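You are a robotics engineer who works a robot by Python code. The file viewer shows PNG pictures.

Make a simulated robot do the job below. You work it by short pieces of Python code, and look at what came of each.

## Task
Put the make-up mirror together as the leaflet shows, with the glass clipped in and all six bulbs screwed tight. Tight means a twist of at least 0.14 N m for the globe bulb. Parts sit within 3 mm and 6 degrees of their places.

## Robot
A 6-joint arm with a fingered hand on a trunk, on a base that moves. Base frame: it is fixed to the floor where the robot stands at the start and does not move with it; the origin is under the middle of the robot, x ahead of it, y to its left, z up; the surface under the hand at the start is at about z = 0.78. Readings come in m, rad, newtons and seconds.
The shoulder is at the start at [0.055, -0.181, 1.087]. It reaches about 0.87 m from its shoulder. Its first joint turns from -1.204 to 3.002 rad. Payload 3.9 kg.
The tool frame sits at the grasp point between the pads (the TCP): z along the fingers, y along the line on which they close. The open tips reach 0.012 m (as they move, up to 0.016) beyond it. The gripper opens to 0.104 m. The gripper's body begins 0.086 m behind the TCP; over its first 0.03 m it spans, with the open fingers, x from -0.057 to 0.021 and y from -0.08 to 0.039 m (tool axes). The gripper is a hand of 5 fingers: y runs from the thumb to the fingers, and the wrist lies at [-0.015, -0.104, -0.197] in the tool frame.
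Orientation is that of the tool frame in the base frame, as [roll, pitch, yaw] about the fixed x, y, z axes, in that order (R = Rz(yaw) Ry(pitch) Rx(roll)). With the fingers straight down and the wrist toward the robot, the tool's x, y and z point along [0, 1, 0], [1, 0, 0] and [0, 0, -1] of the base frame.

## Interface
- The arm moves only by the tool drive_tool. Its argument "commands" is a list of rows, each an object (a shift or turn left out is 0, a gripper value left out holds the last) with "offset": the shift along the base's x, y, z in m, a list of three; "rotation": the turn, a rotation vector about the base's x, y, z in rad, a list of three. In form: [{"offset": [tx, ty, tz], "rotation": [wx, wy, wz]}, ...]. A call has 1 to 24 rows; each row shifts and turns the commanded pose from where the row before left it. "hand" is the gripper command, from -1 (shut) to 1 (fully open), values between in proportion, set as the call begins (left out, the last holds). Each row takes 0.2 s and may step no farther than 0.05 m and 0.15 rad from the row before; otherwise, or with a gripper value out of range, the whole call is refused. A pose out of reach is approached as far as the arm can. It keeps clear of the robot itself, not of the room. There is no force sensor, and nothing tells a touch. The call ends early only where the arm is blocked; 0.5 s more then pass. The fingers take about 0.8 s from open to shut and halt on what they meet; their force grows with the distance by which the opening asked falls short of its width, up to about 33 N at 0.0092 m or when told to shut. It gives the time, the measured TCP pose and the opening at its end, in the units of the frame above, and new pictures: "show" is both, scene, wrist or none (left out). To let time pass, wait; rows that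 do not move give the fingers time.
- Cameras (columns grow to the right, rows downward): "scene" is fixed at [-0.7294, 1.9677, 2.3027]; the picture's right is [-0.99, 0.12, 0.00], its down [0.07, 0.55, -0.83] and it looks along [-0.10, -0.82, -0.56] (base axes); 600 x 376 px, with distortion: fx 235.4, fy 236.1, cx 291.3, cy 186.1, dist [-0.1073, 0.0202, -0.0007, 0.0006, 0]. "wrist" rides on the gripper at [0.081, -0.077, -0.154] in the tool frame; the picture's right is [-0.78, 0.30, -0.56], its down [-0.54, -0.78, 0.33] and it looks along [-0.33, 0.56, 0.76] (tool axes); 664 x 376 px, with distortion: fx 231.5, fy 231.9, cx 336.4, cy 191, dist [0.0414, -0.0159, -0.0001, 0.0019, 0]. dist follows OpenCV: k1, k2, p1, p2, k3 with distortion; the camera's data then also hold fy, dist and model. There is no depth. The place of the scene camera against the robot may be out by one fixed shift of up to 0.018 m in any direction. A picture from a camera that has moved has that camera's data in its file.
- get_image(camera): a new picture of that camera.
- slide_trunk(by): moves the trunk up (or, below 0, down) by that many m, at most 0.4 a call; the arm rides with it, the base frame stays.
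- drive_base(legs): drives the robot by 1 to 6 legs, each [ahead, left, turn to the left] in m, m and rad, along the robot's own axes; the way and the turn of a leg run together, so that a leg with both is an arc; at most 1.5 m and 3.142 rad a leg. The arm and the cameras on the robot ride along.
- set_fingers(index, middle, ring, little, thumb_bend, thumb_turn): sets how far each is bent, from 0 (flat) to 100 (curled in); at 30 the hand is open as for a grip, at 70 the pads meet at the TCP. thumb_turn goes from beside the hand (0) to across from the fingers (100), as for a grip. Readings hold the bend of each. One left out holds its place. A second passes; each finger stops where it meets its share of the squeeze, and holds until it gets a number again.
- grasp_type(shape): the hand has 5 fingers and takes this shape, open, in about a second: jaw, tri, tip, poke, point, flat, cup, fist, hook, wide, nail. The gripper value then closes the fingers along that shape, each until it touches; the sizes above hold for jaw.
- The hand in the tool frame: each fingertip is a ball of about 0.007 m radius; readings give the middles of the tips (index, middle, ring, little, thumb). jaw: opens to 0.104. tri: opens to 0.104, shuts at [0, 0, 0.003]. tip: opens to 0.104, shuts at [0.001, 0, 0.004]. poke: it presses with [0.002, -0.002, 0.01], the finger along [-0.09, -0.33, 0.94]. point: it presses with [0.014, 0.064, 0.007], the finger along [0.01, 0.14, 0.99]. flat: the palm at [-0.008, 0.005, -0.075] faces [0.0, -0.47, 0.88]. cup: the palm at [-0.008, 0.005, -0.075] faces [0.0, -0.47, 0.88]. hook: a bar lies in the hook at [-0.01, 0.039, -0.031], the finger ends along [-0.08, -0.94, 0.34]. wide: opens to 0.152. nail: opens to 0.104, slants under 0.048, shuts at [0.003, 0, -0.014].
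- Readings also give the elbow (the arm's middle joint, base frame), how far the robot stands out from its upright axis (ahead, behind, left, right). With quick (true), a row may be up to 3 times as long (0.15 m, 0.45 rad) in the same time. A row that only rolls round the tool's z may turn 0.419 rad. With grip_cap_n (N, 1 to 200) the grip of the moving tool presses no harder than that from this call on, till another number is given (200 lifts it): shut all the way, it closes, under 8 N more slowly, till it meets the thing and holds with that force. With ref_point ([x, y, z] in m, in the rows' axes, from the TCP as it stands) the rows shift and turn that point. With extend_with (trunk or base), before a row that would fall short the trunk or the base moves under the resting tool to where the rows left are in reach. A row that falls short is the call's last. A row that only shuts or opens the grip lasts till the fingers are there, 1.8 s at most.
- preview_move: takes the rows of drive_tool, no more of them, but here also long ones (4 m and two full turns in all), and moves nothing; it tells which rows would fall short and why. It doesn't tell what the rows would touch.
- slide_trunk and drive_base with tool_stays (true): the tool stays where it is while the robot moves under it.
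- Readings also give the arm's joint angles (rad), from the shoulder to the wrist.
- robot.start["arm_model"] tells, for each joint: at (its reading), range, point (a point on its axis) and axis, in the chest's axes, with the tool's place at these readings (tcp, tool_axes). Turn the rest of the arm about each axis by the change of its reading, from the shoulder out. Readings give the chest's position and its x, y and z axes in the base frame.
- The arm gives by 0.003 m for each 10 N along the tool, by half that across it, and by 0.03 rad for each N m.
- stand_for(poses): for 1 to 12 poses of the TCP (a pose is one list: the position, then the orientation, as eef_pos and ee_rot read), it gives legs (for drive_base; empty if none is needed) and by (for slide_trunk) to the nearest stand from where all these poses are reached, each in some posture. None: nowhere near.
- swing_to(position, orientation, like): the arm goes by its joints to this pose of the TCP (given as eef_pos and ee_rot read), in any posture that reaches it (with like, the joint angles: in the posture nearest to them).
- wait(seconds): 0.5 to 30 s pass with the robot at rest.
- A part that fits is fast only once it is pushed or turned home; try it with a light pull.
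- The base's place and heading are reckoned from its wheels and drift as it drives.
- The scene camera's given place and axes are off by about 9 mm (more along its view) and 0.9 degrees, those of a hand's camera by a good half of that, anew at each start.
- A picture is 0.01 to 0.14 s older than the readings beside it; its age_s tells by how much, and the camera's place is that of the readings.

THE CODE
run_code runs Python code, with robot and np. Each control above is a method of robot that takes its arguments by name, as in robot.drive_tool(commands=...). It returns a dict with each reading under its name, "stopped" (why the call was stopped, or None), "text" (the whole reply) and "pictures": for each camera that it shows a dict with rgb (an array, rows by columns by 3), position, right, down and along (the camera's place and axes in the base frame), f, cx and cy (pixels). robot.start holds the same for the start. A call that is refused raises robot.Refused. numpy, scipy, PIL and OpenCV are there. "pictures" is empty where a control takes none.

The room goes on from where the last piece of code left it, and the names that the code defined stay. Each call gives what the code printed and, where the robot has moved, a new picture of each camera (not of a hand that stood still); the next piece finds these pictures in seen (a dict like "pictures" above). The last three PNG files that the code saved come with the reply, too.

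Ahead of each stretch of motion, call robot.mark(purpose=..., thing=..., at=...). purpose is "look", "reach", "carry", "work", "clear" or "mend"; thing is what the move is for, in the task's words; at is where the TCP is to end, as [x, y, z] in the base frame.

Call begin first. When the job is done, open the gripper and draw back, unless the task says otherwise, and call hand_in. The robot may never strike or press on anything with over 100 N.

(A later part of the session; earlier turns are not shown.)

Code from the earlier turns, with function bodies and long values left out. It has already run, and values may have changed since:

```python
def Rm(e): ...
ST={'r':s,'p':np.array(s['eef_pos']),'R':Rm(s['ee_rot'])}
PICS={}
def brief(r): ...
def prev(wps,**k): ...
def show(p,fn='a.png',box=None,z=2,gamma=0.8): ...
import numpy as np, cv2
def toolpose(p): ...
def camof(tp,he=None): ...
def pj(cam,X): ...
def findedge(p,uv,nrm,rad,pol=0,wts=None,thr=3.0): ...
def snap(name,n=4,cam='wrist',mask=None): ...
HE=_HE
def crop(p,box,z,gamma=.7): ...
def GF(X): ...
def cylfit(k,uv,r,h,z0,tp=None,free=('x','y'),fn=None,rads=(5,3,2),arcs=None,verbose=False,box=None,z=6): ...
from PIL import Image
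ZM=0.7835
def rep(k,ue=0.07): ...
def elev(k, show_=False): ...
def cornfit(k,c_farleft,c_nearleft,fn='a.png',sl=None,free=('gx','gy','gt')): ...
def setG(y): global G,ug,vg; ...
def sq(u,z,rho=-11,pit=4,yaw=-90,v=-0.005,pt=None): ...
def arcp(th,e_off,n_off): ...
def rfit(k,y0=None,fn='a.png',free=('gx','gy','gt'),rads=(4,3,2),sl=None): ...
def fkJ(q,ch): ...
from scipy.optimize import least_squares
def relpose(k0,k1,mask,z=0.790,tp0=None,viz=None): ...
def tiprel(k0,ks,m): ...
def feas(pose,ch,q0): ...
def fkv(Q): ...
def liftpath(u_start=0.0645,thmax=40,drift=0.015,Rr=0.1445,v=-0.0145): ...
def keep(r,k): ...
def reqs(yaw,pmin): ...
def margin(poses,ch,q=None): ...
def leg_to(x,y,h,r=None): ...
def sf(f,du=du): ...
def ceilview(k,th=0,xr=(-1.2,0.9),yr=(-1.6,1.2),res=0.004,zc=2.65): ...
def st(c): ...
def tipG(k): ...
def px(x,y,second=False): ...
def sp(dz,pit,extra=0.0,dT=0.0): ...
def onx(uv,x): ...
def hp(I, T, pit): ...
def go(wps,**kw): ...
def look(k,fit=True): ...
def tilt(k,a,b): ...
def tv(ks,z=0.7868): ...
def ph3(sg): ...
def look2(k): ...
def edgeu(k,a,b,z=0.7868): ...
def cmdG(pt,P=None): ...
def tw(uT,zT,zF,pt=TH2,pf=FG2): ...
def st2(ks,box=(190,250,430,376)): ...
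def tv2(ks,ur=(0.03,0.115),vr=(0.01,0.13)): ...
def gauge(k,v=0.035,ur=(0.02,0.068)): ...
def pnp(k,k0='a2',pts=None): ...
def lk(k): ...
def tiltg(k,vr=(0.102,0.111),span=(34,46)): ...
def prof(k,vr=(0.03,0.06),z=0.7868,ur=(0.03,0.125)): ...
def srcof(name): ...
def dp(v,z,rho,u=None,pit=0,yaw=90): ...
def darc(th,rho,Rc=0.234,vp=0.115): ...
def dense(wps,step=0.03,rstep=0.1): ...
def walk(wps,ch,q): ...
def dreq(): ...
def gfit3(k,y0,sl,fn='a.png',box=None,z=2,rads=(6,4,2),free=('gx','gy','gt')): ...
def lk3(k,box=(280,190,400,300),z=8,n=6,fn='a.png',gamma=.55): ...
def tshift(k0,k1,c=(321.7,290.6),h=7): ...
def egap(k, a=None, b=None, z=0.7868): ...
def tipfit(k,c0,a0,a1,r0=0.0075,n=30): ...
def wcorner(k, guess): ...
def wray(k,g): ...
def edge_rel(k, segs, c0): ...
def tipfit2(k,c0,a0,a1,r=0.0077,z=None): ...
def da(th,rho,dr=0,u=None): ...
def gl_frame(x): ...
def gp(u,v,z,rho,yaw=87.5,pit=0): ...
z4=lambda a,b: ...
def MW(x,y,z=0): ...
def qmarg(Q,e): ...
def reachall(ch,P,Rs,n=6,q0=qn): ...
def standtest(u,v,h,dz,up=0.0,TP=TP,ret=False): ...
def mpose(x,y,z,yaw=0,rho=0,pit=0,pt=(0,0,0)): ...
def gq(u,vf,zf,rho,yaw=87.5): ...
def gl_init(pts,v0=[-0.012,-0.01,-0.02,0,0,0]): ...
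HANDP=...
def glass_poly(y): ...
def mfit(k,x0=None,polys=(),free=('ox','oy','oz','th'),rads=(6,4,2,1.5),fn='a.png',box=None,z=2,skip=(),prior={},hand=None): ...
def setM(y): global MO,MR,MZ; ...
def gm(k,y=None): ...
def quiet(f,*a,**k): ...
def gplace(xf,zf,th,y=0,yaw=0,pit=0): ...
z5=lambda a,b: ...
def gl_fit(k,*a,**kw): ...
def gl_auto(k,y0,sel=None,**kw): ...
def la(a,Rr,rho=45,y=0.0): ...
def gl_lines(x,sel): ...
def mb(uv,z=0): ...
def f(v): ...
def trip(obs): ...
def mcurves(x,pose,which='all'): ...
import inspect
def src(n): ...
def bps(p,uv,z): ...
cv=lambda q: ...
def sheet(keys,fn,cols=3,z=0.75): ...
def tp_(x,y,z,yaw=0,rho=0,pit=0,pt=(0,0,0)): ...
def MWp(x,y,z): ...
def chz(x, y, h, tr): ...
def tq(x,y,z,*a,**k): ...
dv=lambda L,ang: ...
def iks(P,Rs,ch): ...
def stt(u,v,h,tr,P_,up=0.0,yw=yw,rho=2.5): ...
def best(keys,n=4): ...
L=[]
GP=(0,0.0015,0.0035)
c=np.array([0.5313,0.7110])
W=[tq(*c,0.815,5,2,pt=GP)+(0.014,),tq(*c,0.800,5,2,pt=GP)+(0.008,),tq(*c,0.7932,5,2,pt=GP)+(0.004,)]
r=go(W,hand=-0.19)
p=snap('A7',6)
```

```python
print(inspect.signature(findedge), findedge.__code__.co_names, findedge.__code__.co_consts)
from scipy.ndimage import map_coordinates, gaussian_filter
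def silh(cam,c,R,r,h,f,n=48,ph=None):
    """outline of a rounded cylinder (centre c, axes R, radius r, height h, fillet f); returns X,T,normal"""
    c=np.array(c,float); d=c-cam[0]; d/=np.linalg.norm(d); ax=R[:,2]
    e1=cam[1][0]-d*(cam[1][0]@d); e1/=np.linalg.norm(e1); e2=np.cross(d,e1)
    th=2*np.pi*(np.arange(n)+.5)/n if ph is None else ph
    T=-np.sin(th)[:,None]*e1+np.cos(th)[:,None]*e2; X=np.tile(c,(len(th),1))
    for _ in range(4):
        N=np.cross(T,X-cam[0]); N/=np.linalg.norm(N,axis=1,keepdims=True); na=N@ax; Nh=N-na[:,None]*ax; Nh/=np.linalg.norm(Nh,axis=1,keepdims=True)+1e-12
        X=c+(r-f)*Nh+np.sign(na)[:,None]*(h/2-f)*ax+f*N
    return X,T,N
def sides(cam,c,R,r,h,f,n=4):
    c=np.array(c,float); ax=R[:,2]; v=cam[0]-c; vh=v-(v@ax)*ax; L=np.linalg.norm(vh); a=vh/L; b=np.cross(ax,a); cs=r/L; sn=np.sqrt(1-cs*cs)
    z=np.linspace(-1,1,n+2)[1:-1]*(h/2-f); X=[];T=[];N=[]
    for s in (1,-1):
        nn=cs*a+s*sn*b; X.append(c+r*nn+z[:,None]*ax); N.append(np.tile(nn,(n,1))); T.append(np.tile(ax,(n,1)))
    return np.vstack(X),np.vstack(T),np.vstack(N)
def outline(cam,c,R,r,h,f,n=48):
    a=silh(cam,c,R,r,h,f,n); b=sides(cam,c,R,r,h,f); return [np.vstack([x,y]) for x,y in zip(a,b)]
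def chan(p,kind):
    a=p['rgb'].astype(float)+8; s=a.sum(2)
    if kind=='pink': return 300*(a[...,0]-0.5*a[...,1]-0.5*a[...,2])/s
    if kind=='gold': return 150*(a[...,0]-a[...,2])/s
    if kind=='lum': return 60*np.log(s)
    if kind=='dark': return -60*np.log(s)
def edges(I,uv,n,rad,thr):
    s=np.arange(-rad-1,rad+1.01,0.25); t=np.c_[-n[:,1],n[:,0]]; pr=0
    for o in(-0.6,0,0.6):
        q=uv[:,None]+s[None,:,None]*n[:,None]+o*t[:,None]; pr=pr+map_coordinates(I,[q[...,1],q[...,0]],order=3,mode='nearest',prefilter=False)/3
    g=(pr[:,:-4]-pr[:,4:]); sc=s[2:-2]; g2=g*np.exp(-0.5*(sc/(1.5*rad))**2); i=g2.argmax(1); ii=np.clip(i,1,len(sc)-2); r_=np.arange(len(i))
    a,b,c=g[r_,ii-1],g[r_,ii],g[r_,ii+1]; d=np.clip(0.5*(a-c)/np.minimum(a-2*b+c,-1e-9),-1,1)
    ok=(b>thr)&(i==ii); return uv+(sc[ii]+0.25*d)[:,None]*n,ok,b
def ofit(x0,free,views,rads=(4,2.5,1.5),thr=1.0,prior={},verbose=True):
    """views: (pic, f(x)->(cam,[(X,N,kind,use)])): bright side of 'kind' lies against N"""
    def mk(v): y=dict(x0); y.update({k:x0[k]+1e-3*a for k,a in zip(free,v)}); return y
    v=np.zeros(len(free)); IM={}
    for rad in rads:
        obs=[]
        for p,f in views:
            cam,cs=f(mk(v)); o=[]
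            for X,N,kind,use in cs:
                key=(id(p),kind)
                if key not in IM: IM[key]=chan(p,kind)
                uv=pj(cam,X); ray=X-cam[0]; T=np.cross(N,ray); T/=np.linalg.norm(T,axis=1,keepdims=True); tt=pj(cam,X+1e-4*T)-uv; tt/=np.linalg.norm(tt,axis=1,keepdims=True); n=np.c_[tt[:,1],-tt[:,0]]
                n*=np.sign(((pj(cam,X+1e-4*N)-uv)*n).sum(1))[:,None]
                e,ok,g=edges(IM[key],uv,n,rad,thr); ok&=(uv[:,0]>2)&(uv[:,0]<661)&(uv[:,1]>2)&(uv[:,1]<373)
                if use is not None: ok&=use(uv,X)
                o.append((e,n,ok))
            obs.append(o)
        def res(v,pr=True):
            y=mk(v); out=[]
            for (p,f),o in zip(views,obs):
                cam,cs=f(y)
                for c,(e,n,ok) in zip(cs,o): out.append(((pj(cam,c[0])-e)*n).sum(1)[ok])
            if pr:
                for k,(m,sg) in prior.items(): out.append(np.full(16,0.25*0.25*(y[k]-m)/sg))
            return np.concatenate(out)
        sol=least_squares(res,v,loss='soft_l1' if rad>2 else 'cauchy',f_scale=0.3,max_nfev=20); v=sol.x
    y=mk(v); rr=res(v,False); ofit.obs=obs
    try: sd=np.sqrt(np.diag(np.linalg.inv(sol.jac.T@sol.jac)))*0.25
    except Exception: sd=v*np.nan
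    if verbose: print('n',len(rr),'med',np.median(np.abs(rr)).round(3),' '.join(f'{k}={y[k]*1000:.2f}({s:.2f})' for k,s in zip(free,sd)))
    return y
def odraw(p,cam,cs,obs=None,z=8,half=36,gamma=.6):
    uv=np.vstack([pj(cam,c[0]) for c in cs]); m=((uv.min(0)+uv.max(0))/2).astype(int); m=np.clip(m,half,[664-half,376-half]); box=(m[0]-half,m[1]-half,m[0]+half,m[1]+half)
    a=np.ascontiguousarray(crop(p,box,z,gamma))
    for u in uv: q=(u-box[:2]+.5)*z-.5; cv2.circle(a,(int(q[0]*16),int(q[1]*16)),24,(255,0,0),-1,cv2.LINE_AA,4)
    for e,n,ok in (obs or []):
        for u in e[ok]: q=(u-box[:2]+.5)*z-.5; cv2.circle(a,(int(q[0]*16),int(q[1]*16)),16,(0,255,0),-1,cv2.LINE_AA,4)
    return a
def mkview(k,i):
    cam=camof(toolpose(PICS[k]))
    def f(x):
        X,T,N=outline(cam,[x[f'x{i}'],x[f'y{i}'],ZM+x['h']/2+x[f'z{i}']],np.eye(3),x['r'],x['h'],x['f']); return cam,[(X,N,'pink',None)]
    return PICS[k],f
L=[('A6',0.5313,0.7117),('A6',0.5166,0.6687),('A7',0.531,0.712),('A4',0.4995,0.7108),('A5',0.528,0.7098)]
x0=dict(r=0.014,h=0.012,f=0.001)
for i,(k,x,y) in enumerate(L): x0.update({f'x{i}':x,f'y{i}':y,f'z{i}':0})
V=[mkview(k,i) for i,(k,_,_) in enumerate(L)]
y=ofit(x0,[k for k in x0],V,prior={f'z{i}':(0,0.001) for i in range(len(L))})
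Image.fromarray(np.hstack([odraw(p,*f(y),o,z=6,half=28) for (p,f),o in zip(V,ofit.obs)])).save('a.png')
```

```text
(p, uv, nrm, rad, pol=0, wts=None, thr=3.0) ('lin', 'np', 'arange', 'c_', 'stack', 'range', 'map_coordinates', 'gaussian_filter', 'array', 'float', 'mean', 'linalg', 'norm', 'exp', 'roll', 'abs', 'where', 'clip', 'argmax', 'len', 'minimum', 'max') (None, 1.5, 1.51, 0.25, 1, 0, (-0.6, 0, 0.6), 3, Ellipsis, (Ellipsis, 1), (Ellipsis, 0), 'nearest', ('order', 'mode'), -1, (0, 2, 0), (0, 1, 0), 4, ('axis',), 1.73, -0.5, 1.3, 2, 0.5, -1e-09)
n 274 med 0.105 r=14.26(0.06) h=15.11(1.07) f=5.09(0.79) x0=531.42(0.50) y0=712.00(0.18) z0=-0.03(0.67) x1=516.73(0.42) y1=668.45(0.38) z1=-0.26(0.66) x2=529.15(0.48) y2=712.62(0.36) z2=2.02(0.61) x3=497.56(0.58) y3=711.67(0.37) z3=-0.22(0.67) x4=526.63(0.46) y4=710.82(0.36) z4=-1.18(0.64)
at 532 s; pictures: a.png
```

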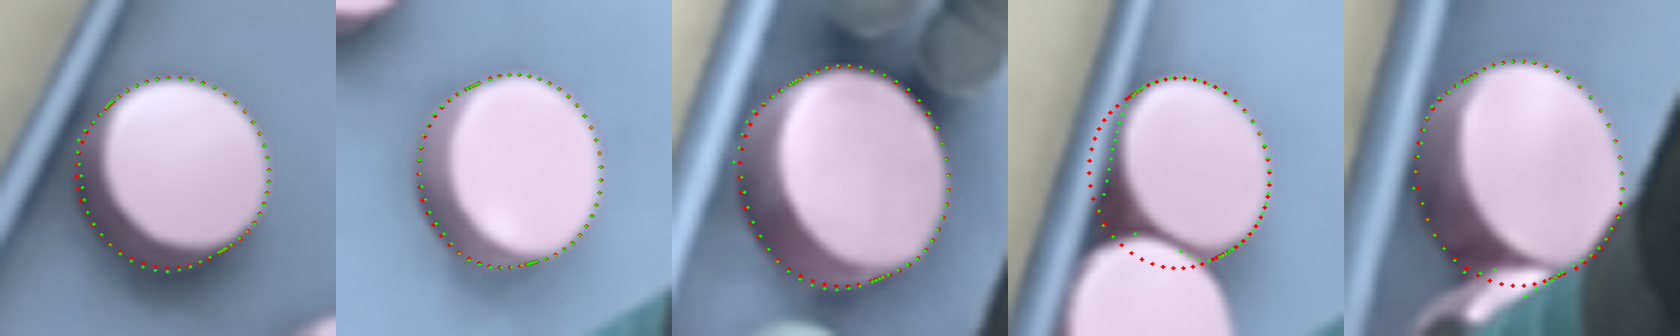

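```python
def hold(n=4,**kw):
    r=robot.drive_tool(commands=[{'offset':[0,0,0]}]*n,**kw); ST['r']=r; brief(r); print(np.array(r['fingertips'])[[0,1,4]]*1000); return r
r=hold(3,hand=-1,grip_cap_n=10)
p=snap('A8',6); a1=crop(p,(280,170,400,290),6,.6)
Image.fromarray(a1).save('a.png')
```

```text
t 533.8 pos [0.5283, 0.7083, 0.7971] rot [3.103, -0.006, 1.657] gap 0.021 q [0.112, 0.141, 0.0, 1.744, -0.279, -1.278, 0.686] stopped None
[[  8.2  16.9   3.8]
 [ -9.5  15.1   4.3]
 [  0.5 -20.1   2.7]]
A8 7 tcp [0.5299 0.7106 0.7974] err mm [-0.5955  1.9702 -1.626 ] rot err [ 0.0109 -0.0016 -0.0018]
at 534 s; pictures: scene, wrist, a.png
```

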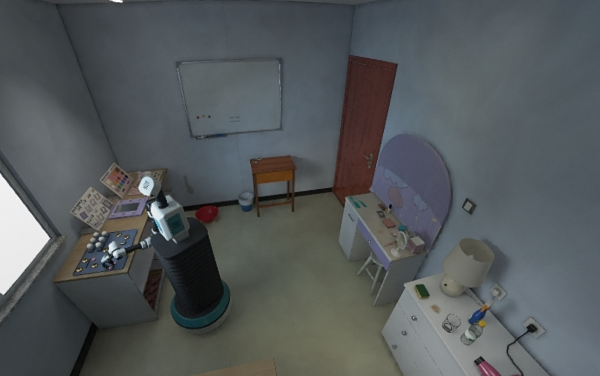

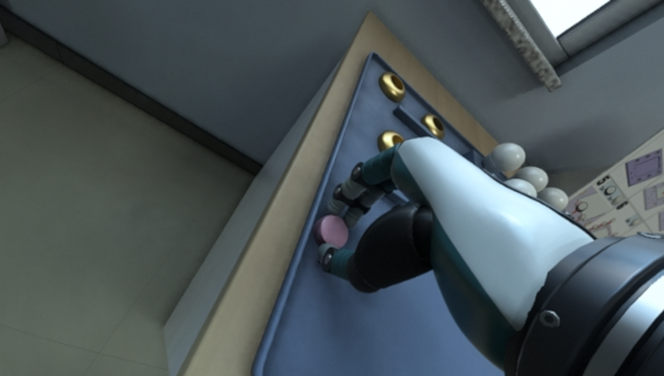

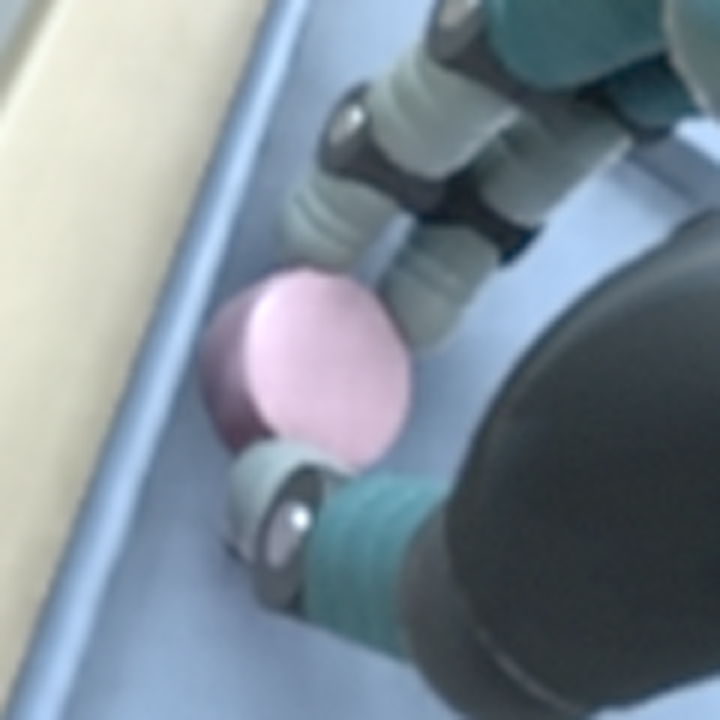

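```python
robot.mark(purpose='carry',thing='pink clip 1',at=[0.62,0.0,0.83])
W=[tq(*c,0.810,5,2,pt=GP)+(0.008,),tq(c[0]+0.005,c[1]-0.01,0.85,5,2,pt=GP)+(0.02,)]
r=go(W); print(np.array(r['fingertips'])[[0,1,4]]*1000)
p=snap('A9',6); Image.fromarray(np.hstack([a1,crop(p,(280,170,400,290),6,.6)])).save('a.png')
```

```text
t 535.5 pos [0.5329, 0.6985, 0.8529] rot [3.104, 0.002, 1.657] gap 0.0185 q [0.152, 0.202, 0.0, 1.885, -0.213, -1.461, 0.646] stopped None
  err mm [-2.6 -0.2 -2.9] rad [-0.002 -0.003 -0.001]
[[  7.3  13.2   2.6]
 [ -8.8  15.3   5.1]
 [  0.3 -16.7   1.6]]
A9 7 tcp [0.5329 0.6997 0.8532] err mm [-2.631   1.0524 -2.6684] rot err [ 0.0024  0.0011 -0.0022]
at 536 s; pictures: scene, wrist, a.png
```

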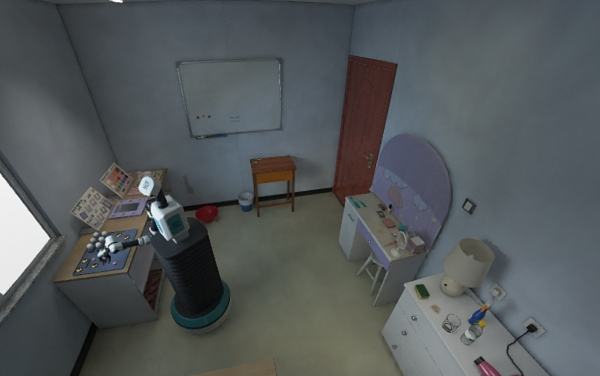

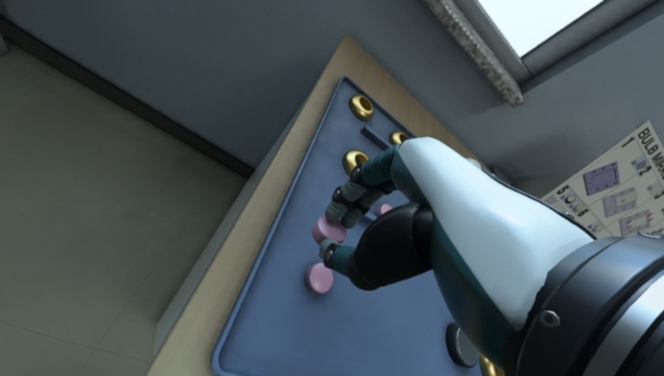

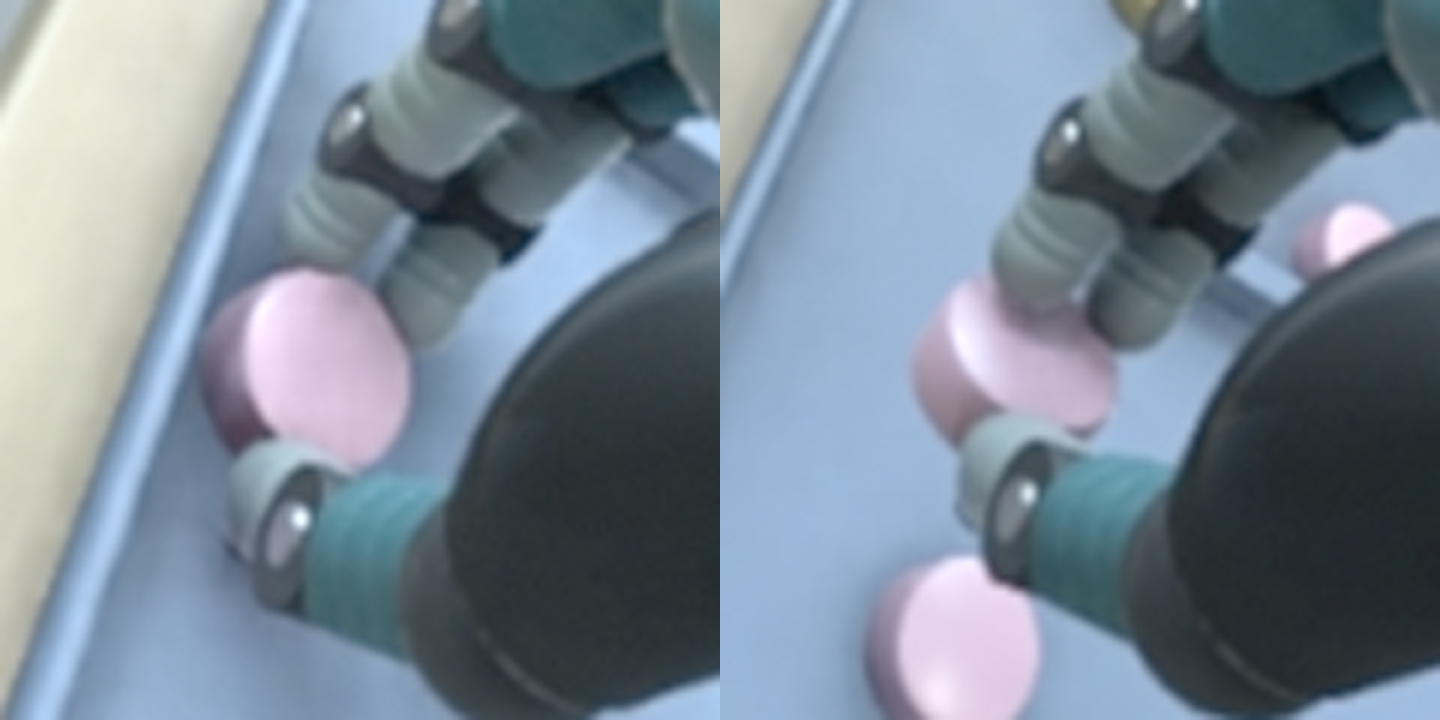

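```python
robot.mark(purpose='mend',thing='pink clip 1 (tilted in the pinch, set it down)',at=[0.51,0.57,0.798])
OF=np.array([-0.0012,0.0015,-0.0022]); c=np.array([0.51,0.57])
W=[tq(0.52,0.62,0.835,5,2,pt=GP)+(0.025,),tq(*c,0.808,5,2,pt=GP)+(0.02,),tq(*c,0.7955,5,2,pt=GP)+(0.005,)]
prev(W); r=go(W,smooth=0); print(np.array(r['fingertips'])[[0,1,4]]*1000)
p=snap('A10',4); a2=crop(p,(280,170,400,290),6,.6); Image.fromarray(a2).save('a.png')
```

```text
10 every row is in reach
fingertips at the last pose, as now bent (base frame): [[0.521, 0.577, 0.797], [0.525, 0.56, 0.795], [0.505, 0.542, 0.865], [0.503, 0.531, 0.869], [0.493, 0.566, 0.797]]
t 537.9 pos [0.5091, 0.5669, 0.8037] rot [3.101, -0.003, 1.658] gap 0.0183 q [-0.344, 0.672, 0.0, 2.021, 0.033, -1.166, 1.051] stopped None
  err mm [-0.5 -1.5  2.6] rad [ 0.003 -0.005 -0.   ]
[[  8.2  11.9   2.9]
 [ -8.9  14.2   4.3]
 [ -0.5 -16.8   2.2]]
A10 5 tcp [0.5108 0.5683 0.8035] err mm [ 1.2081 -0.0393  2.396 ] rot err [ 0.0062 -0.0081 -0.0018]
at 538 s; pictures: scene, wrist, a.png
```

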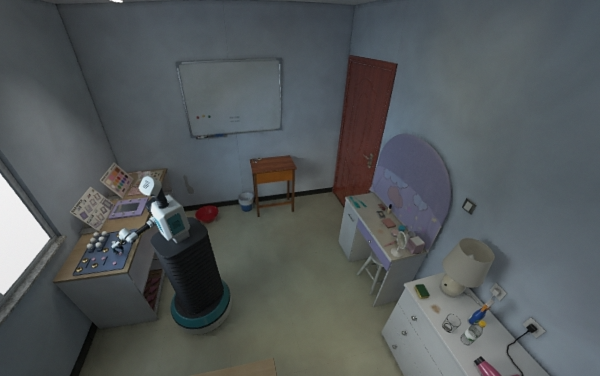

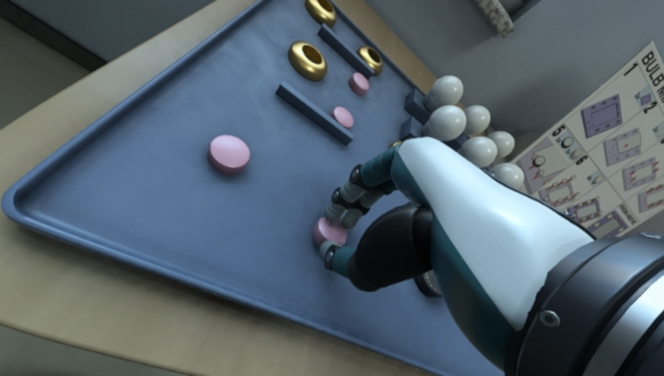

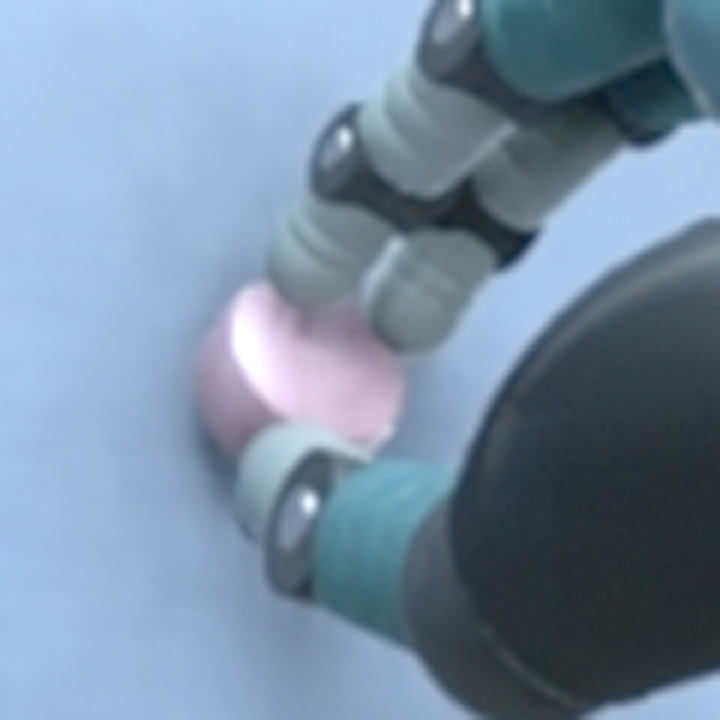

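```python
r=go([tq(*c,0.8005,5,2,pt=GP)+(0.006,),tq(*c,0.801,5,2,pt=GP),tq(*c,0.8015,5,2,pt=GP)],hand=-0.19)
robot.mark(purpose='reach',thing='pink clip 2',at=[0.517,0.668,0.795])
c=np.array([0.5166,0.6685])
W=[tq(0.51,0.575,0.825,5,2,pt=GP)+(0.02,),tq(0.515,0.655,0.828,5,2,pt=GP)+(0.03,),tq(*c,0.813,5,2,pt=GP)+(0.02,)]
r=go(W)
p=snap('A11',6); show(p,'a.png',z=2)
```

```text
t 539.0 pos [0.5082, 0.5669, 0.8047] rot [3.107, -0.001, 1.657] gap 0.0408 q [-0.346, 0.681, 0.0, 2.03, 0.044, -1.178, 1.054] stopped None
  err mm [-1.4 -1.5 -2.4] rad [ 0.001  0.    -0.001]
t 540.8 pos [0.5141, 0.6671, 0.8167] rot [3.107, 0.001, 1.657] gap 0.0432 q [0.003, 0.253, 0.0, 1.915, -0.187, -1.358, 0.716] stopped None
  err mm [-2.1  0.2 -1.9] rad [-0.001  0.    -0.001]
A11 7 tcp [0.5155 0.6681 0.8165] err mm [-0.7199  1.261  -2.1773] rot err [ 0.0029  0.0008 -0.0041]
at 541 s; pictures: scene, wrist, a.png
```

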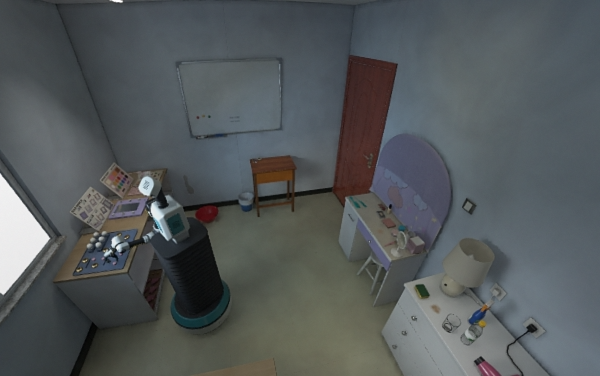

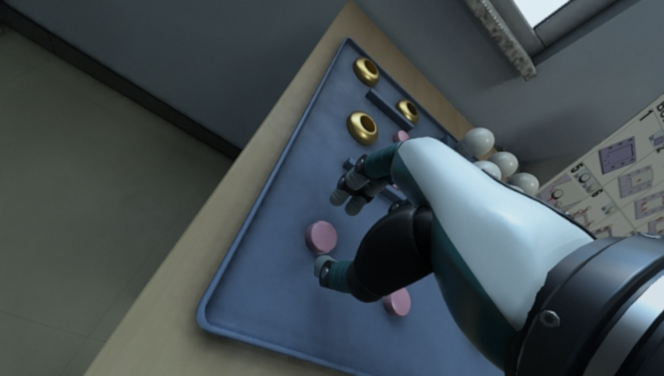

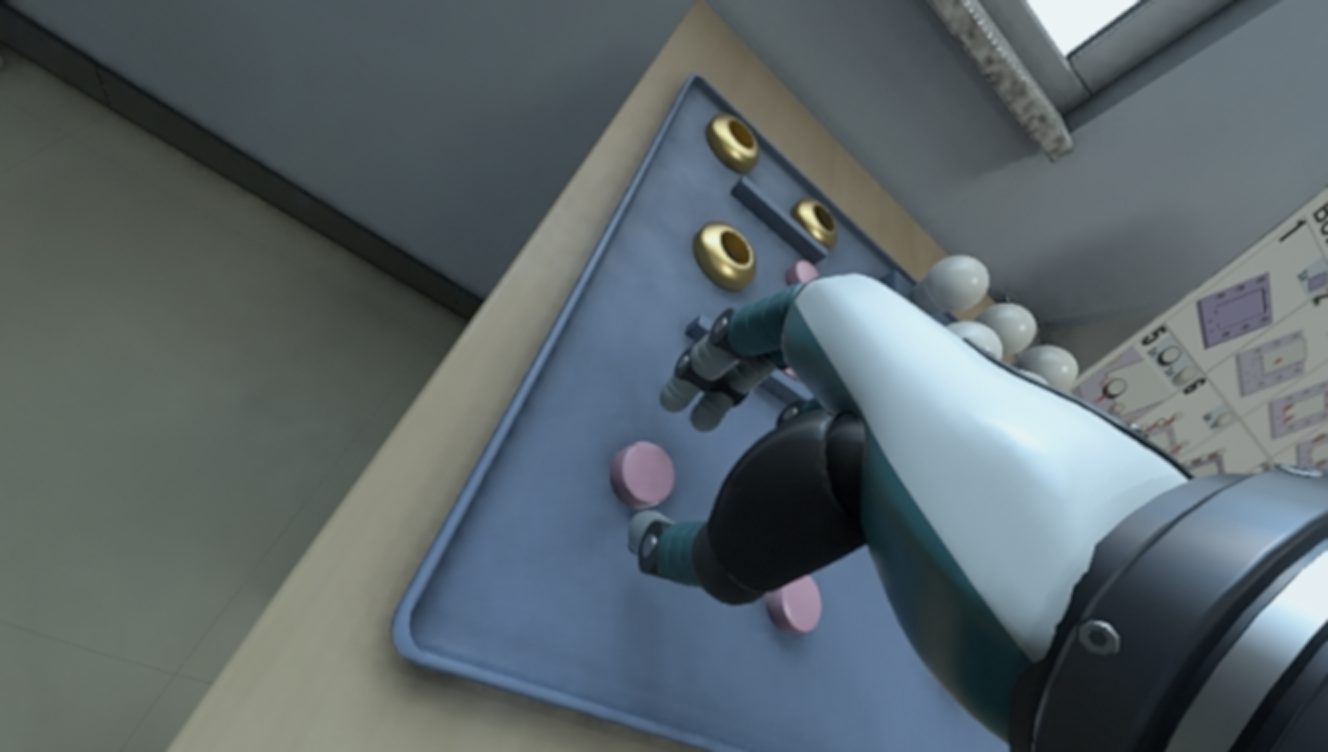

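```python
L=[]
for k,p in PICS.items():
    r_=p.get('r',{})
    if r_.get('shape') in('nail','tip','jaw') and 'fingertips' in r_ and r_['eef_pos'][2]<0.83:
        R_=Rm(r_['ee_rot']); ft=np.array(r_['fingertips'])[[0,1,4]]; w=ft@R_.T+r_['eef_pos']
        L.append((r_['shape'],r_['finger_gap'],k,r_['bend'],(ft*1000).round(1).tolist(),round(np.degrees(np.arcsin(R_[2,1])),1),((w[:,2]-ZM)*1000).round(1)))
for l in sorted(L,key=lambda x:(x[0],x[1])): print(*l)
print()
for k,p in PICS.items():
    r_=p.get('r',{})
    if r_.get('shape')=='tri' and 'fingertips' in r_ and r_['eef_pos'][2]<0.806:
        R_=Rm(r_['ee_rot']); ft=np.array(r_['fingertips'])[[0,1,4]]; w=ft@R_.T+r_['eef_pos']; print(k,r_['finger_gap'],round(np.degrees(np.arcsin(R_[2,1])),1),((w[:,2]-ZM)*1000).round(1))
```

```text
nail 0.0363 n12 [70.0, 93.0, 95.0, 96.0, 44.0, 100.0] [[2.3, 24.2, -15.6], [-9.0, -3.1, -46.3], [1.9, -27.3, -14.7]] -14.3 [ 9.2 45.7 21.1]
nail 0.0366 n10 [68.0, 93.0, 95.0, 96.0, 44.0, 100.0] [[1.9, 24.6, -14.2], [-9.0, -3.1, -46.3], [1.9, -27.3, -14.7]] -15.0 [14.5 52.8 28.5]
nail 0.0382 n6 [65.0, 93.0, 95.0, 96.0, 44.0, 100.0] [[1.3, 27.0, -13.5], [-9.0, -3.1, -46.3], [2.4, -28.1, -15.0]] -15.2 [15.7 55.2 31.5]
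nail 0.0382 n70 [65.0, 93.0, 95.0, 96.0, 44.0, 100.0] [[1.3, 27.0, -13.5], [-9.0, -3.1, -46.3], [2.4, -28.1, -15.0]] -15.0 [10.6 50.2 26.4]
nail 0.0382 n71 [65.0, 93.0, 95.0, 96.0, 44.0, 100.0] [[1.3, 27.0, -13.5], [-9.0, -3.1, -46.3], [2.4, -28.1, -15.0]] -15.0 [ 8.7 48.3 24.5]
nail 0.0382 n72 [65.0, 93.0, 95.0, 96.0, 44.0, 100.0] [[1.3, 27.0, -13.5], [-9.0, -3.1, -46.3], [2.4, -28.1, -15.0]] -15.0 [ 7.5 47.  23.3]
nail 0.0386 n11 [67.0, 93.0, 95.0, 96.0, 44.0, 100.0] [[1.8, 26.9, -14.8], [-9.0, -3.1, -46.3], [1.9, -27.3, -14.7]] -14.5 [ 7.5 45.5 21. ]
nail 0.0387 n2 [65.0, 93.0, 95.0, 96.0, 44.0, 100.0] [[1.4, 26.9, -13.9], [-8.9, -4.2, -46.8], [0.8, -27.4, -15.0]] -14.8 [37.4 77.2 52.3]
nail 0.0406 n9 [65.0, 93.0, 95.0, 96.0, 43.0, 100.0] [[2.0, 27.1, -13.7], [-9.0, -3.1, -46.3], [2.4, -28.1, -15.0]] -14.9 [ 8.1 47.5 23.6]
nail 0.0418 n8 [62.0, 93.0, 95.0, 96.0, 44.0, 100.0] [[1.4, 29.7, -13.0], [-9.0, -3.1, -46.3], [2.4, -28.1, -15.0]] -14.8 [ 8.1 48.7 24.7]
tip 0.087 v5 [35.0, 93.0, 95.0, 96.0, 38.0, 98.0] [[0.1, 51.8, 3.8], [-8.9, -3.7, -47.1], [-1.0, -59.8, 0.0]] 2.0 [ 8.9 57.7  8.8]
tip 0.0882 v6 [37.0, 93.0, 95.0, 96.0, 38.0, 98.0] [[-3.7, 48.3, 3.8], [-8.9, -3.7, -47.1], [1.3, -59.8, -0.2]] 4.4 [13.2 60.2  8.7]
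tip 0.0885 v4 [34.0, 93.0, 95.0, 96.0, 38.0, 98.0] [[-1.3, 53.2, 3.7], [-8.9, -3.7, -47.1], [-1.2, -63.6, -0.7]] 1.6 [ 5.9 55.   7. ]
tip 0.0894 v3 [29.0, 93.0, 95.0, 96.0, 35.0, 100.0] [[2.0, 61.9, 1.3], [-8.9, -3.7, -47.1], [-4.3, -59.3, 0.9]] -0.3 [ 5.8 54.4  6.8]
tip 0.0902 v1 [31.0, 93.0, 95.0, 96.0, 35.0, 97.0] [[-0.2, 57.8, 2.0], [-8.9, -3.7, -47.1], [-0.2, -58.8, 1.0]] 0.7 [27.  75.8 26.5]
tip 0.0902 v2 [31.0, 93.0, 95.0, 96.0, 35.0, 97.0] [[-0.2, 57.8, 2.0], [-8.9, -3.7, -47.1], [-0.2, -58.8, 1.0]] -1.1 [16.2 66.4 19.4]
tip 0.0928 r5 [31.0, 93.0, 95.0, 96.0, 33.0, 97.0] [[0.0, 58.3, 2.0], [-8.9, -3.7, -47.1], [-0.9, -58.8, 1.9]] -10.9 [16.5 77.2 38.8]
tip 0.0928 s_r5 [31.0, 93.0, 95.0, 96.0, 33.0, 97.0] [[0.0, 58.3, 2.0], [-8.9, -3.7, -47.1], [-0.9, -58.8, 1.9]] -10.9 [16.5 77.2 38.8]
tip 0.0929 r6 [31.0, 93.0, 95.0, 96.0, 33.0, 97.0] [[1.4, 57.5, 2.4], [-8.9, -3.7, -47.1], [-0.9, -58.8, 1.9]] -8.3 [ 5.9 61.2 22.8]
tip 0.0962 r7 [33.0, 93.0, 95.0, 96.0, 30.0, 97.0] [[0.9, 57.7, 2.9], [-8.9, -3.7, -47.1], [-0.9, -58.8, 1.9]] -4.1 [ 4.9 56.2 13.8]
tip 0.0969 r3 [32.0, 93.0, 95.0, 96.0, 30.0, 97.0] [[1.0, 57.1, 1.9], [-8.9, -3.7, -47.1], [-0.9, -58.8, 1.9]] -7.0 [ 6.6 61.4 20.6]
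tip 0.0971 r8 [27.0, 93.0, 95.0, 96.0, 30.0, 97.0] [[0.0, 63.8, -0.3], [-8.9, -3.7, -47.1], [-0.9, -58.8, 1.9]] -3.1 [ 4.4 52.8  8.8]
tip 0.0972 u1 [31.0, 93.0, 95.0, 96.0, 30.0, 99.0] [[-0.2, 57.8, 2.0], [-8.9, -3.7, -47.1], [-3.3, -63.4, 0.4]] 6.4 [17.3 59.8  6.1]
tip 0.0977 q10 [35.0, 93.0, 95.0, 96.0, 30.0, 97.0] [[0.3, 51.2, 4.0], [-8.9, -3.7, -47.1], [-0.9, -58.8, 1.9]] -19.1 [ 8.1 74.3 46. ]
tip 0.0986 q11 [31.0, 93.0, 95.0, 96.0, 33.0, 97.0] [[-0.1, 57.6, 2.1], [-8.9, -3.7, -47.1], [-0.9, -58.8, 1.9]] -25.8 [18.6 89.6 69.5]
tip 0.0986 r1 [31.0, 93.0, 95.0, 96.0, 33.0, 97.0] [[-0.1, 57.6, 2.1], [-8.9, -3.7, -47.1], [-0.9, -58.8, 1.9]] -11.1 [17.3 76.6 39.8]
tip 0.0987 t5 [30.0, 93.0, 95.0, 96.0, 33.0, 97.0] [[1.5, 57.6, 3.5], [-8.9, -3.7, -47.1], [0.1, -59.7, 1.9]] -9.1 [ 7.6 65.3 27.4]
tip 0.0988 r2 [31.0, 93.0, 95.0, 96.0, 33.0, 97.0] [[1.1, 58.1, 2.8], [-8.9, -3.7, -47.1], [-0.9, -58.8, 1.9]] -10.9 [ 6.3 66.  29.1]
tip 0.099 t6 [26.0, 93.0, 95.0, 96.0, 33.0, 97.0] [[1.1, 64.7, 0.2], [-8.9, -3.7, -47.1], [0.1, -59.7, 1.9]] -4.3 [ 3.5 53.5 11.1]
tip 0.0996 t8 [33.0, 93.0, 95.0, 96.0, 30.0, 98.0] [[-1.1, 53.4, 3.5], [-8.9, -3.7, -47.1], [-2.9, -64.1, -0.6]] 1.8 [ 5.6 54.2  5.9]
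tip 0.0997 t9 [33.0, 93.0, 95.0, 96.0, 27.0, 98.0] [[-1.2, 54.2, 4.7], [-8.9, -3.7, -47.1], [-1.1, -63.4, -0.1]] 3.9 [ 9.1 57.1  5.8]
tip 0.0999 t4 [33.0, 93.0, 95.0, 96.0, 30.0, 97.0] [[-2.2, 54.3, 3.4], [-8.9, -3.7, -47.1], [2.3, -63.2, -0.2]] 7.5 [19.8 62.8  7.5]
tip 0.1011 t7 [32.0, 93.0, 95.0, 96.0, 25.0, 98.0] [[-0.4, 56.4, 2.5], [-8.9, -3.7, -47.1], [-0.1, -63.8, -0.4]] 0.6 [ 5.  53.2  6.6]
tip 0.1021 q9 [30.0, 93.0, 95.0, 96.0, 30.0, 97.0] [[-0.2, 58.3, 2.3], [-8.9, -3.7, -47.1], [-0.9, -58.8, 1.9]] -19.5 [ 5.8 73.  45.2]
tip 0.1023 q7 [30.0, 93.0, 95.0, 96.0, 30.0, 97.0] [[-0.2, 58.1, 2.9], [-8.9, -3.7, -47.1], [-0.9, -58.8, 1.9]] -11.0 [ 7.8 68.6 31. ]
tip 0.1023 t2 [31.0, 93.0, 95.0, 96.0, 33.0, 97.0] [[1.6, 56.8, 2.4], [-8.9, -3.7, -47.1], [-0.9, -58.8, 1.9]] -8.8 [ 7.4 63.6 25.2]
tip 0.1037 q8 [28.0, 93.0, 95.0, 96.0, 30.0, 97.0] [[0.9, 60.3, 1.5], [-8.9, -3.7, -47.1], [-0.9, -58.8, 1.9]] -6.3 [ 3.8 59.1 16.5]
tip 0.1039 t3 [26.0, 93.0, 95.0, 96.0, 30.0, 97.0] [[2.4, 63.1, 1.2], [-8.9, -3.7, -47.1], [-0.9, -58.8, 1.9]] -4.2 [ 3.9 54.6 11.6]
tip 0.104 r4 [28.0, 93.0, 95.0, 96.0, 30.0, 97.0] [[0.2, 62.1, 1.2], [-8.9, -3.7, -47.1], [-0.9, -58.8, 1.9]] -5.7 [ 4.1 57.6 15.3]

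s6 0.0337 -31.3 [ 7.6  7.7 32.4]
a7 0.0319 -0.0 [7.6 9.5 9.8]
a8 0.0312 -0.0 [9.  8.6 9.6]
a9 0.0311 0.1 [10.4 10.6 11.5]
a10 0.0285 1.2 [7.9 9.4 9.6]
a11 0.026 16.9 [23.5 20.1 10.2]
a12 0.0671 0.3 [ 9.4  9.5 10.7]
k3 0.0627 -2.8 [ 8.9  9.6 13.2]
k4 0.0406 -3.0 [10.5 12.  14.7]
k5 0.0388 -3.0 [13.6 14.8 18. ]
k6 0.0539 -3.4 [ 6.6  8.5 11.9]
k7 0.0424 -3.7 [ 7.6  7.1 12.2]
k8 0.0421 -3.8 [ 8.9  9.  13.3]
k9 0.0403 -10.9 [ 9.7  9.1 18.8]
k10 0.057 -2.7 [ 6.9  7.8 12.5]
k11 0.0356 -3.5 [ 8.   7.4 12.2]
k12 0.0321 -11.9 [ 9.2 10.1 20.2]
k13 0.036 -1.2 [15.  16.1 16.7]
k17 0.0401 -3.8 [ 7.   7.5 12.6]
k18 0.0135 -3.8 [10.5  9.8 13.7]
A3 0.0941 -0.1 [8.  8.8 9.7]
sc21 0.0941 -0.1 [8.  8.8 9.7]
A5 0.0928 9.9 [26.5 26.3  9.7]
A7 0.0418 2.2 [11.  10.4  9.2]
A8 0.021 2.2 [10.5  9.8 10.1]
A10 0.0183 2.3 [17.8 16.5 17.3]
at 541 s; pictures: none, as the robot has not moved
```

```python
y=cylfit('A11',(322,236),0.0132,0.0125,ZM,verbose=True)
OF=np.array([-0.0008,0.0013,-0.0021]); GP=(0,0.0,0.0035)
c=np.array([y['x'],y['y']])
W=[tq(*c,0.798,5,1.5,pt=GP)+(0.008,),tq(*c,0.7900,5,1.5,pt=GP)+(0.004,)]
r=go(W)
def tips(r=None):
    r=r or ST['r']; R_=Rm(r['ee_rot']); ft=np.array(r['fingertips'])[[0,1,4]]; w=ft@R_.T+r['eef_pos']; print('tips',(ft*1000).round(1).tolist(),'z',w[:,2].round(4))
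tips()
p=snap('A12',4); a1=crop(p,(280,170,400,290),6,.6)
r=hold(3,hand=-1,grip_cap_n=5); tips()
p=snap('A13',4); Image.fromarray(np.hstack([a1,crop(p,(280,170,400,290),6,.6)])).save('a.png')
```

```text
n 50 med|r| 0.202 rms 0.39
  x=514.65(0.15) y=667.57(0.15)
t 542.1 pos [0.5135, 0.6658, 0.7972] rot [3.114, -0.003, 1.656] gap 0.0426 q [-0.009, 0.246, 0.0, 1.859, -0.187, -1.297, 0.73] stopped None
  err mm [-1.9 -0.5  1.6] rad [ 0.003 -0.001 -0.002]
tips [[8.8, 28.6, 4.9], [-9.2, 28.0, 4.1], [-1.0, -28.2, 3.4]] z [0.7931 0.7938 0.793 ]
A12 5 tcp [0.5153 0.6676 0.7969] err mm [-0.0177  1.3594  1.3455] rot err [ 0.0081  0.0002 -0.0027]
t 544.0 pos [0.513, 0.6658, 0.7976] rot [3.117, -0.006, 1.656] gap 0.0167 q [-0.009, 0.25, 0.0, 1.862, -0.18, -1.3, 0.731] stopped None
[[  7.9  13.8   4.9]
 [ -9.9  14.2   4.4]
 [ -1.3 -22.9   4.1]]
tips [[7.9, 13.8, 4.9], [-9.9, 14.2, 4.4], [-1.3, -22.9, 4.1]] z [0.7931 0.7935 0.7929]
A13 5 tcp [0.5137 0.6669 0.7967] err mm [-1.6926  0.6396  1.1324] rot err [ 0.0099  0.0046 -0.0027]
at 544 s; pictures: scene, wrist, a.png
```

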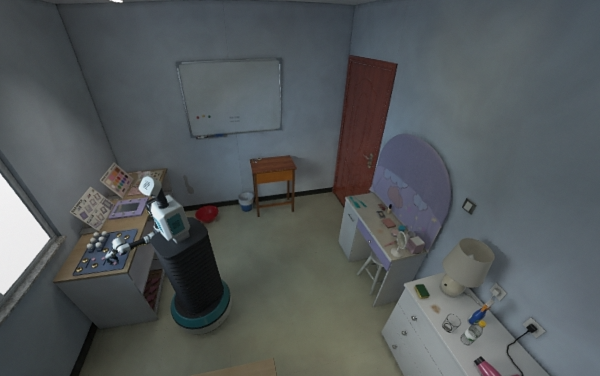

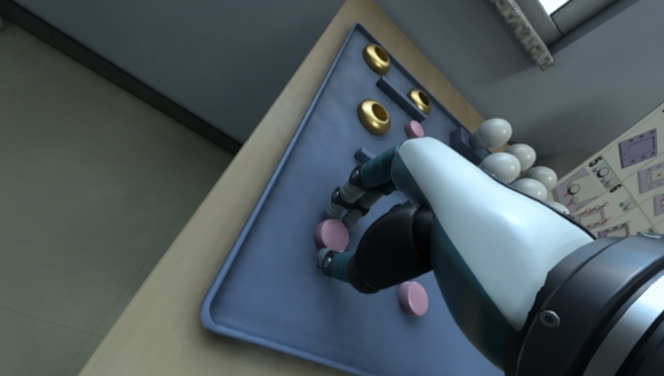

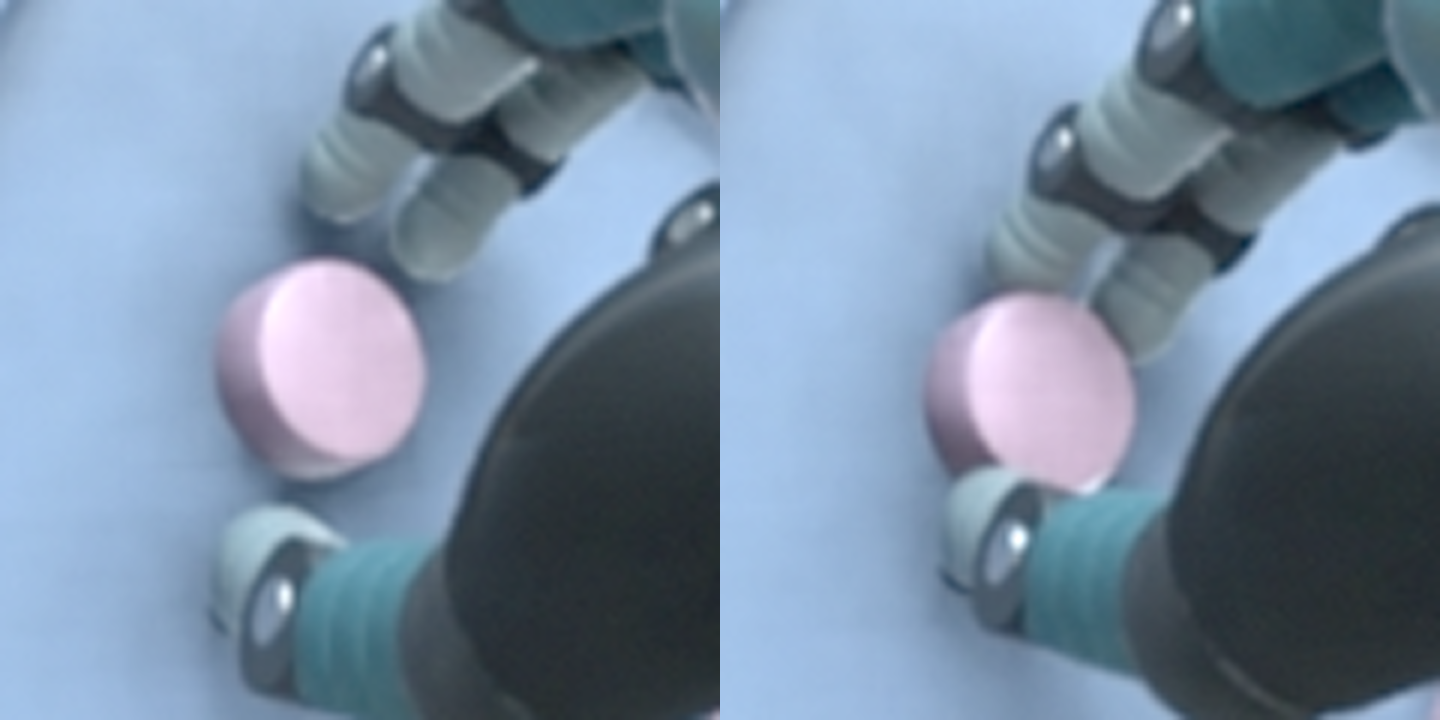

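```python
robot.mark(purpose='carry',thing='pink clip 2',at=[0.62,0.0,0.83])
a1=crop(PICS['A13'],(280,170,400,290),6,.6)
r=go([tq(*c,0.796,5,1.5,pt=GP)+(0.006,),tq(*c,0.808,5,1.5,pt=GP)+(0.006,)]); tips()
p=snap('A14',6); Image.fromarray(np.hstack([a1,crop(p,(280,170,400,290),6,.6)])).save('a.png')
```

```text
t 545.1 pos [0.5157, 0.6663, 0.8128] rot [3.115, -0.004, 1.659] gap 0.0164 q [0.002, 0.26, 0.0, 1.902, -0.173, -1.349, 0.721] stopped None
  err mm [ 0.3  0.  -0.8] rad [ 0.004 -0.     0.001]
tips [[7.9, 13.8, 4.9], [-9.9, 14.2, 4.4], [-1.1, -21.8, 4.2]] z [0.8083 0.8087 0.808 ]
A14 7 tcp [0.5163 0.6667 0.8123] err mm [ 0.9722  0.4186 -1.3202] rot err [ 0.0066  0.0021 -0.0028]
at 545 s; pictures: scene, wrist, a.png
```

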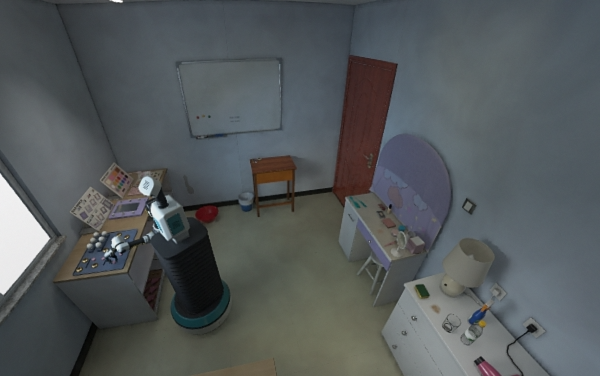

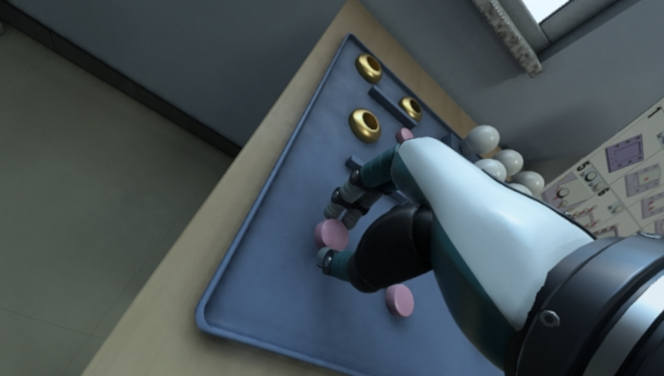

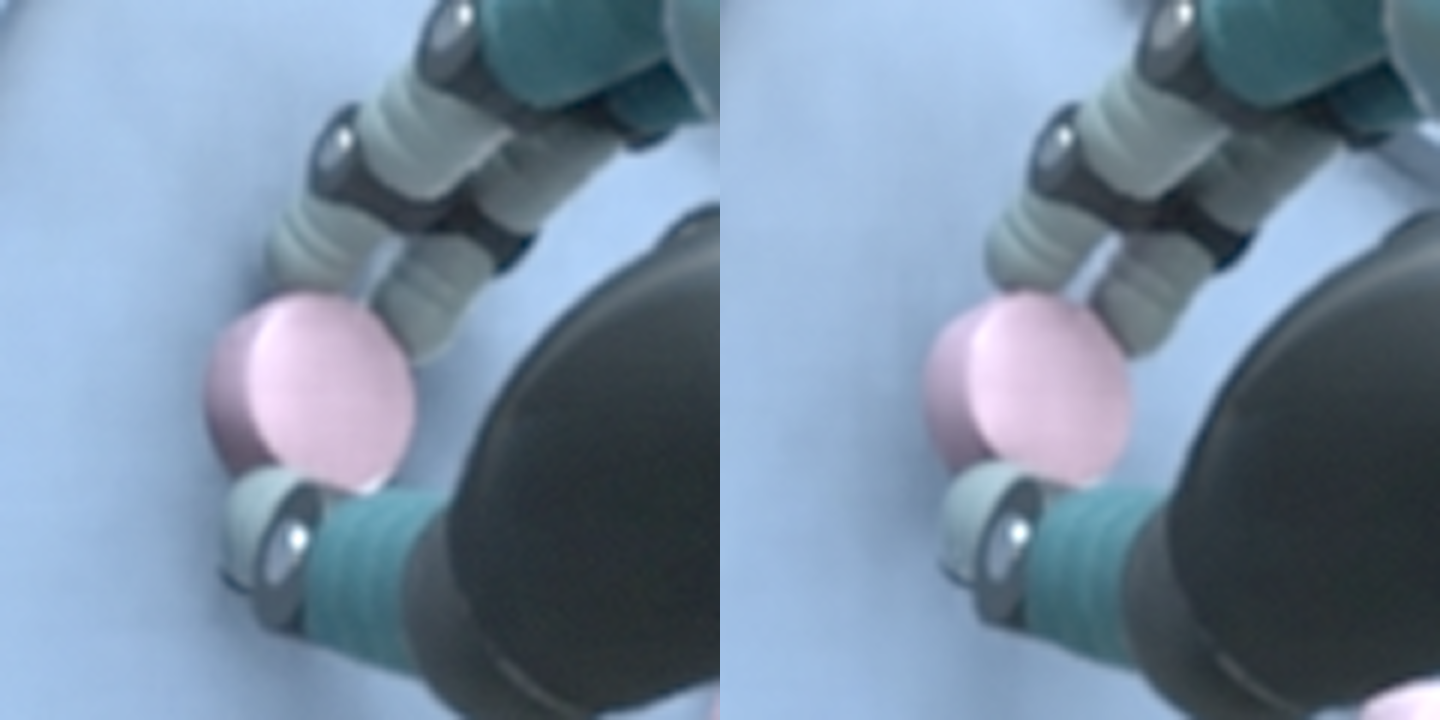

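```python
def chan(p,kind):
    a=p['rgb'].astype(float); s=100/np.median(a[190:280,290:380].mean(2))
    if kind=='pink': return s*(a[...,0]-0.6*a[...,1]-0.4*a[...,2])
    if kind=='gold': return s*0.5*(a[...,0]-a[...,2])
    if kind=='lum': return s*a.mean(2)*0.5
    if kind=='dark': return -s*a.mean(2)*0.5
def arc3(cam,c,R,r,z,half,n,far=False):
    v=R.T@(cam[0]-c); az=np.arctan2(v[1],v[0])+(np.pi if far else 0); a=az+np.linspace(-half,half,n); N=np.c_[np.cos(a),np.sin(a),0*a]
    return c+(r*N+[0,0,z])@R.T,N@R.T
def clipcs(cam,c,R,x,use=None):
    X,T,N=outline(cam,c,R,x['r'],x['h'],x['f'],40); X2,N2=arc3(cam,c,R,x['rt'],x['h']/2-x['dt'],1.1,14)
    return [(X,N,'pink',use),(X2,N2,'lum',use)]
def mkview(k,i):
    cam=camof(toolpose(PICS[k]))
    return PICS[k],lambda x:(cam,clipcs(cam,np.array([x[f'x{i}'],x[f'y{i}'],0.7845+x['h']/2+x[f'z{i}']]),np.eye(3),x))
L=[('A6',0.5313,0.7117),('A6',0.5166,0.6687),('A7',0.530,0.712),('A11',0.5147,0.6676),('A12',0.5147,0.6676),('A10',0.5166,0.6687)]
x0=dict(r=0.014,h=0.011,f=0.001,rt=0.0137,dt=0.0003)
for i,(k,x,y) in enumerate(L): x0.update({f'x{i}':x,f'y{i}':y,f'z{i}':0})
V=[mkview(k,i) for i,(k,_,_) in enumerate(L)]
y=ofit(x0,[k for k in x0 if k not in('dt',)],V,prior={**{f'z{i}':(0,0.001) for i in range(len(L))},'f':(0.001,0.0005)})
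Image.fromarray(np.hstack([odraw(p,*f(y),o,z=5,half=28) for (p,f),o in zip(V,ofit.obs)])).save('a.png')
```

```text
n 372 med 0.107 r=13.70(0.05) h=12.00(0.33) f=1.19(0.25) rt=12.99(0.07) x0=531.07(0.35) y0=712.06(0.14) z0=0.18(0.64) x1=516.56(0.29) y1=668.63(0.27) z1=-0.29(0.62) x2=529.44(0.34) y2=712.36(0.26) z2=1.09(0.57) x3=514.84(0.31) y3=667.49(0.25) z3=-0.73(0.59) x4=514.78(0.31) y4=668.06(0.24) z4=0.85(0.53) x5=515.48(0.32) y5=666.68(0.10) z5=-0.91(0.53)
at 545 s; pictures: a.png
```

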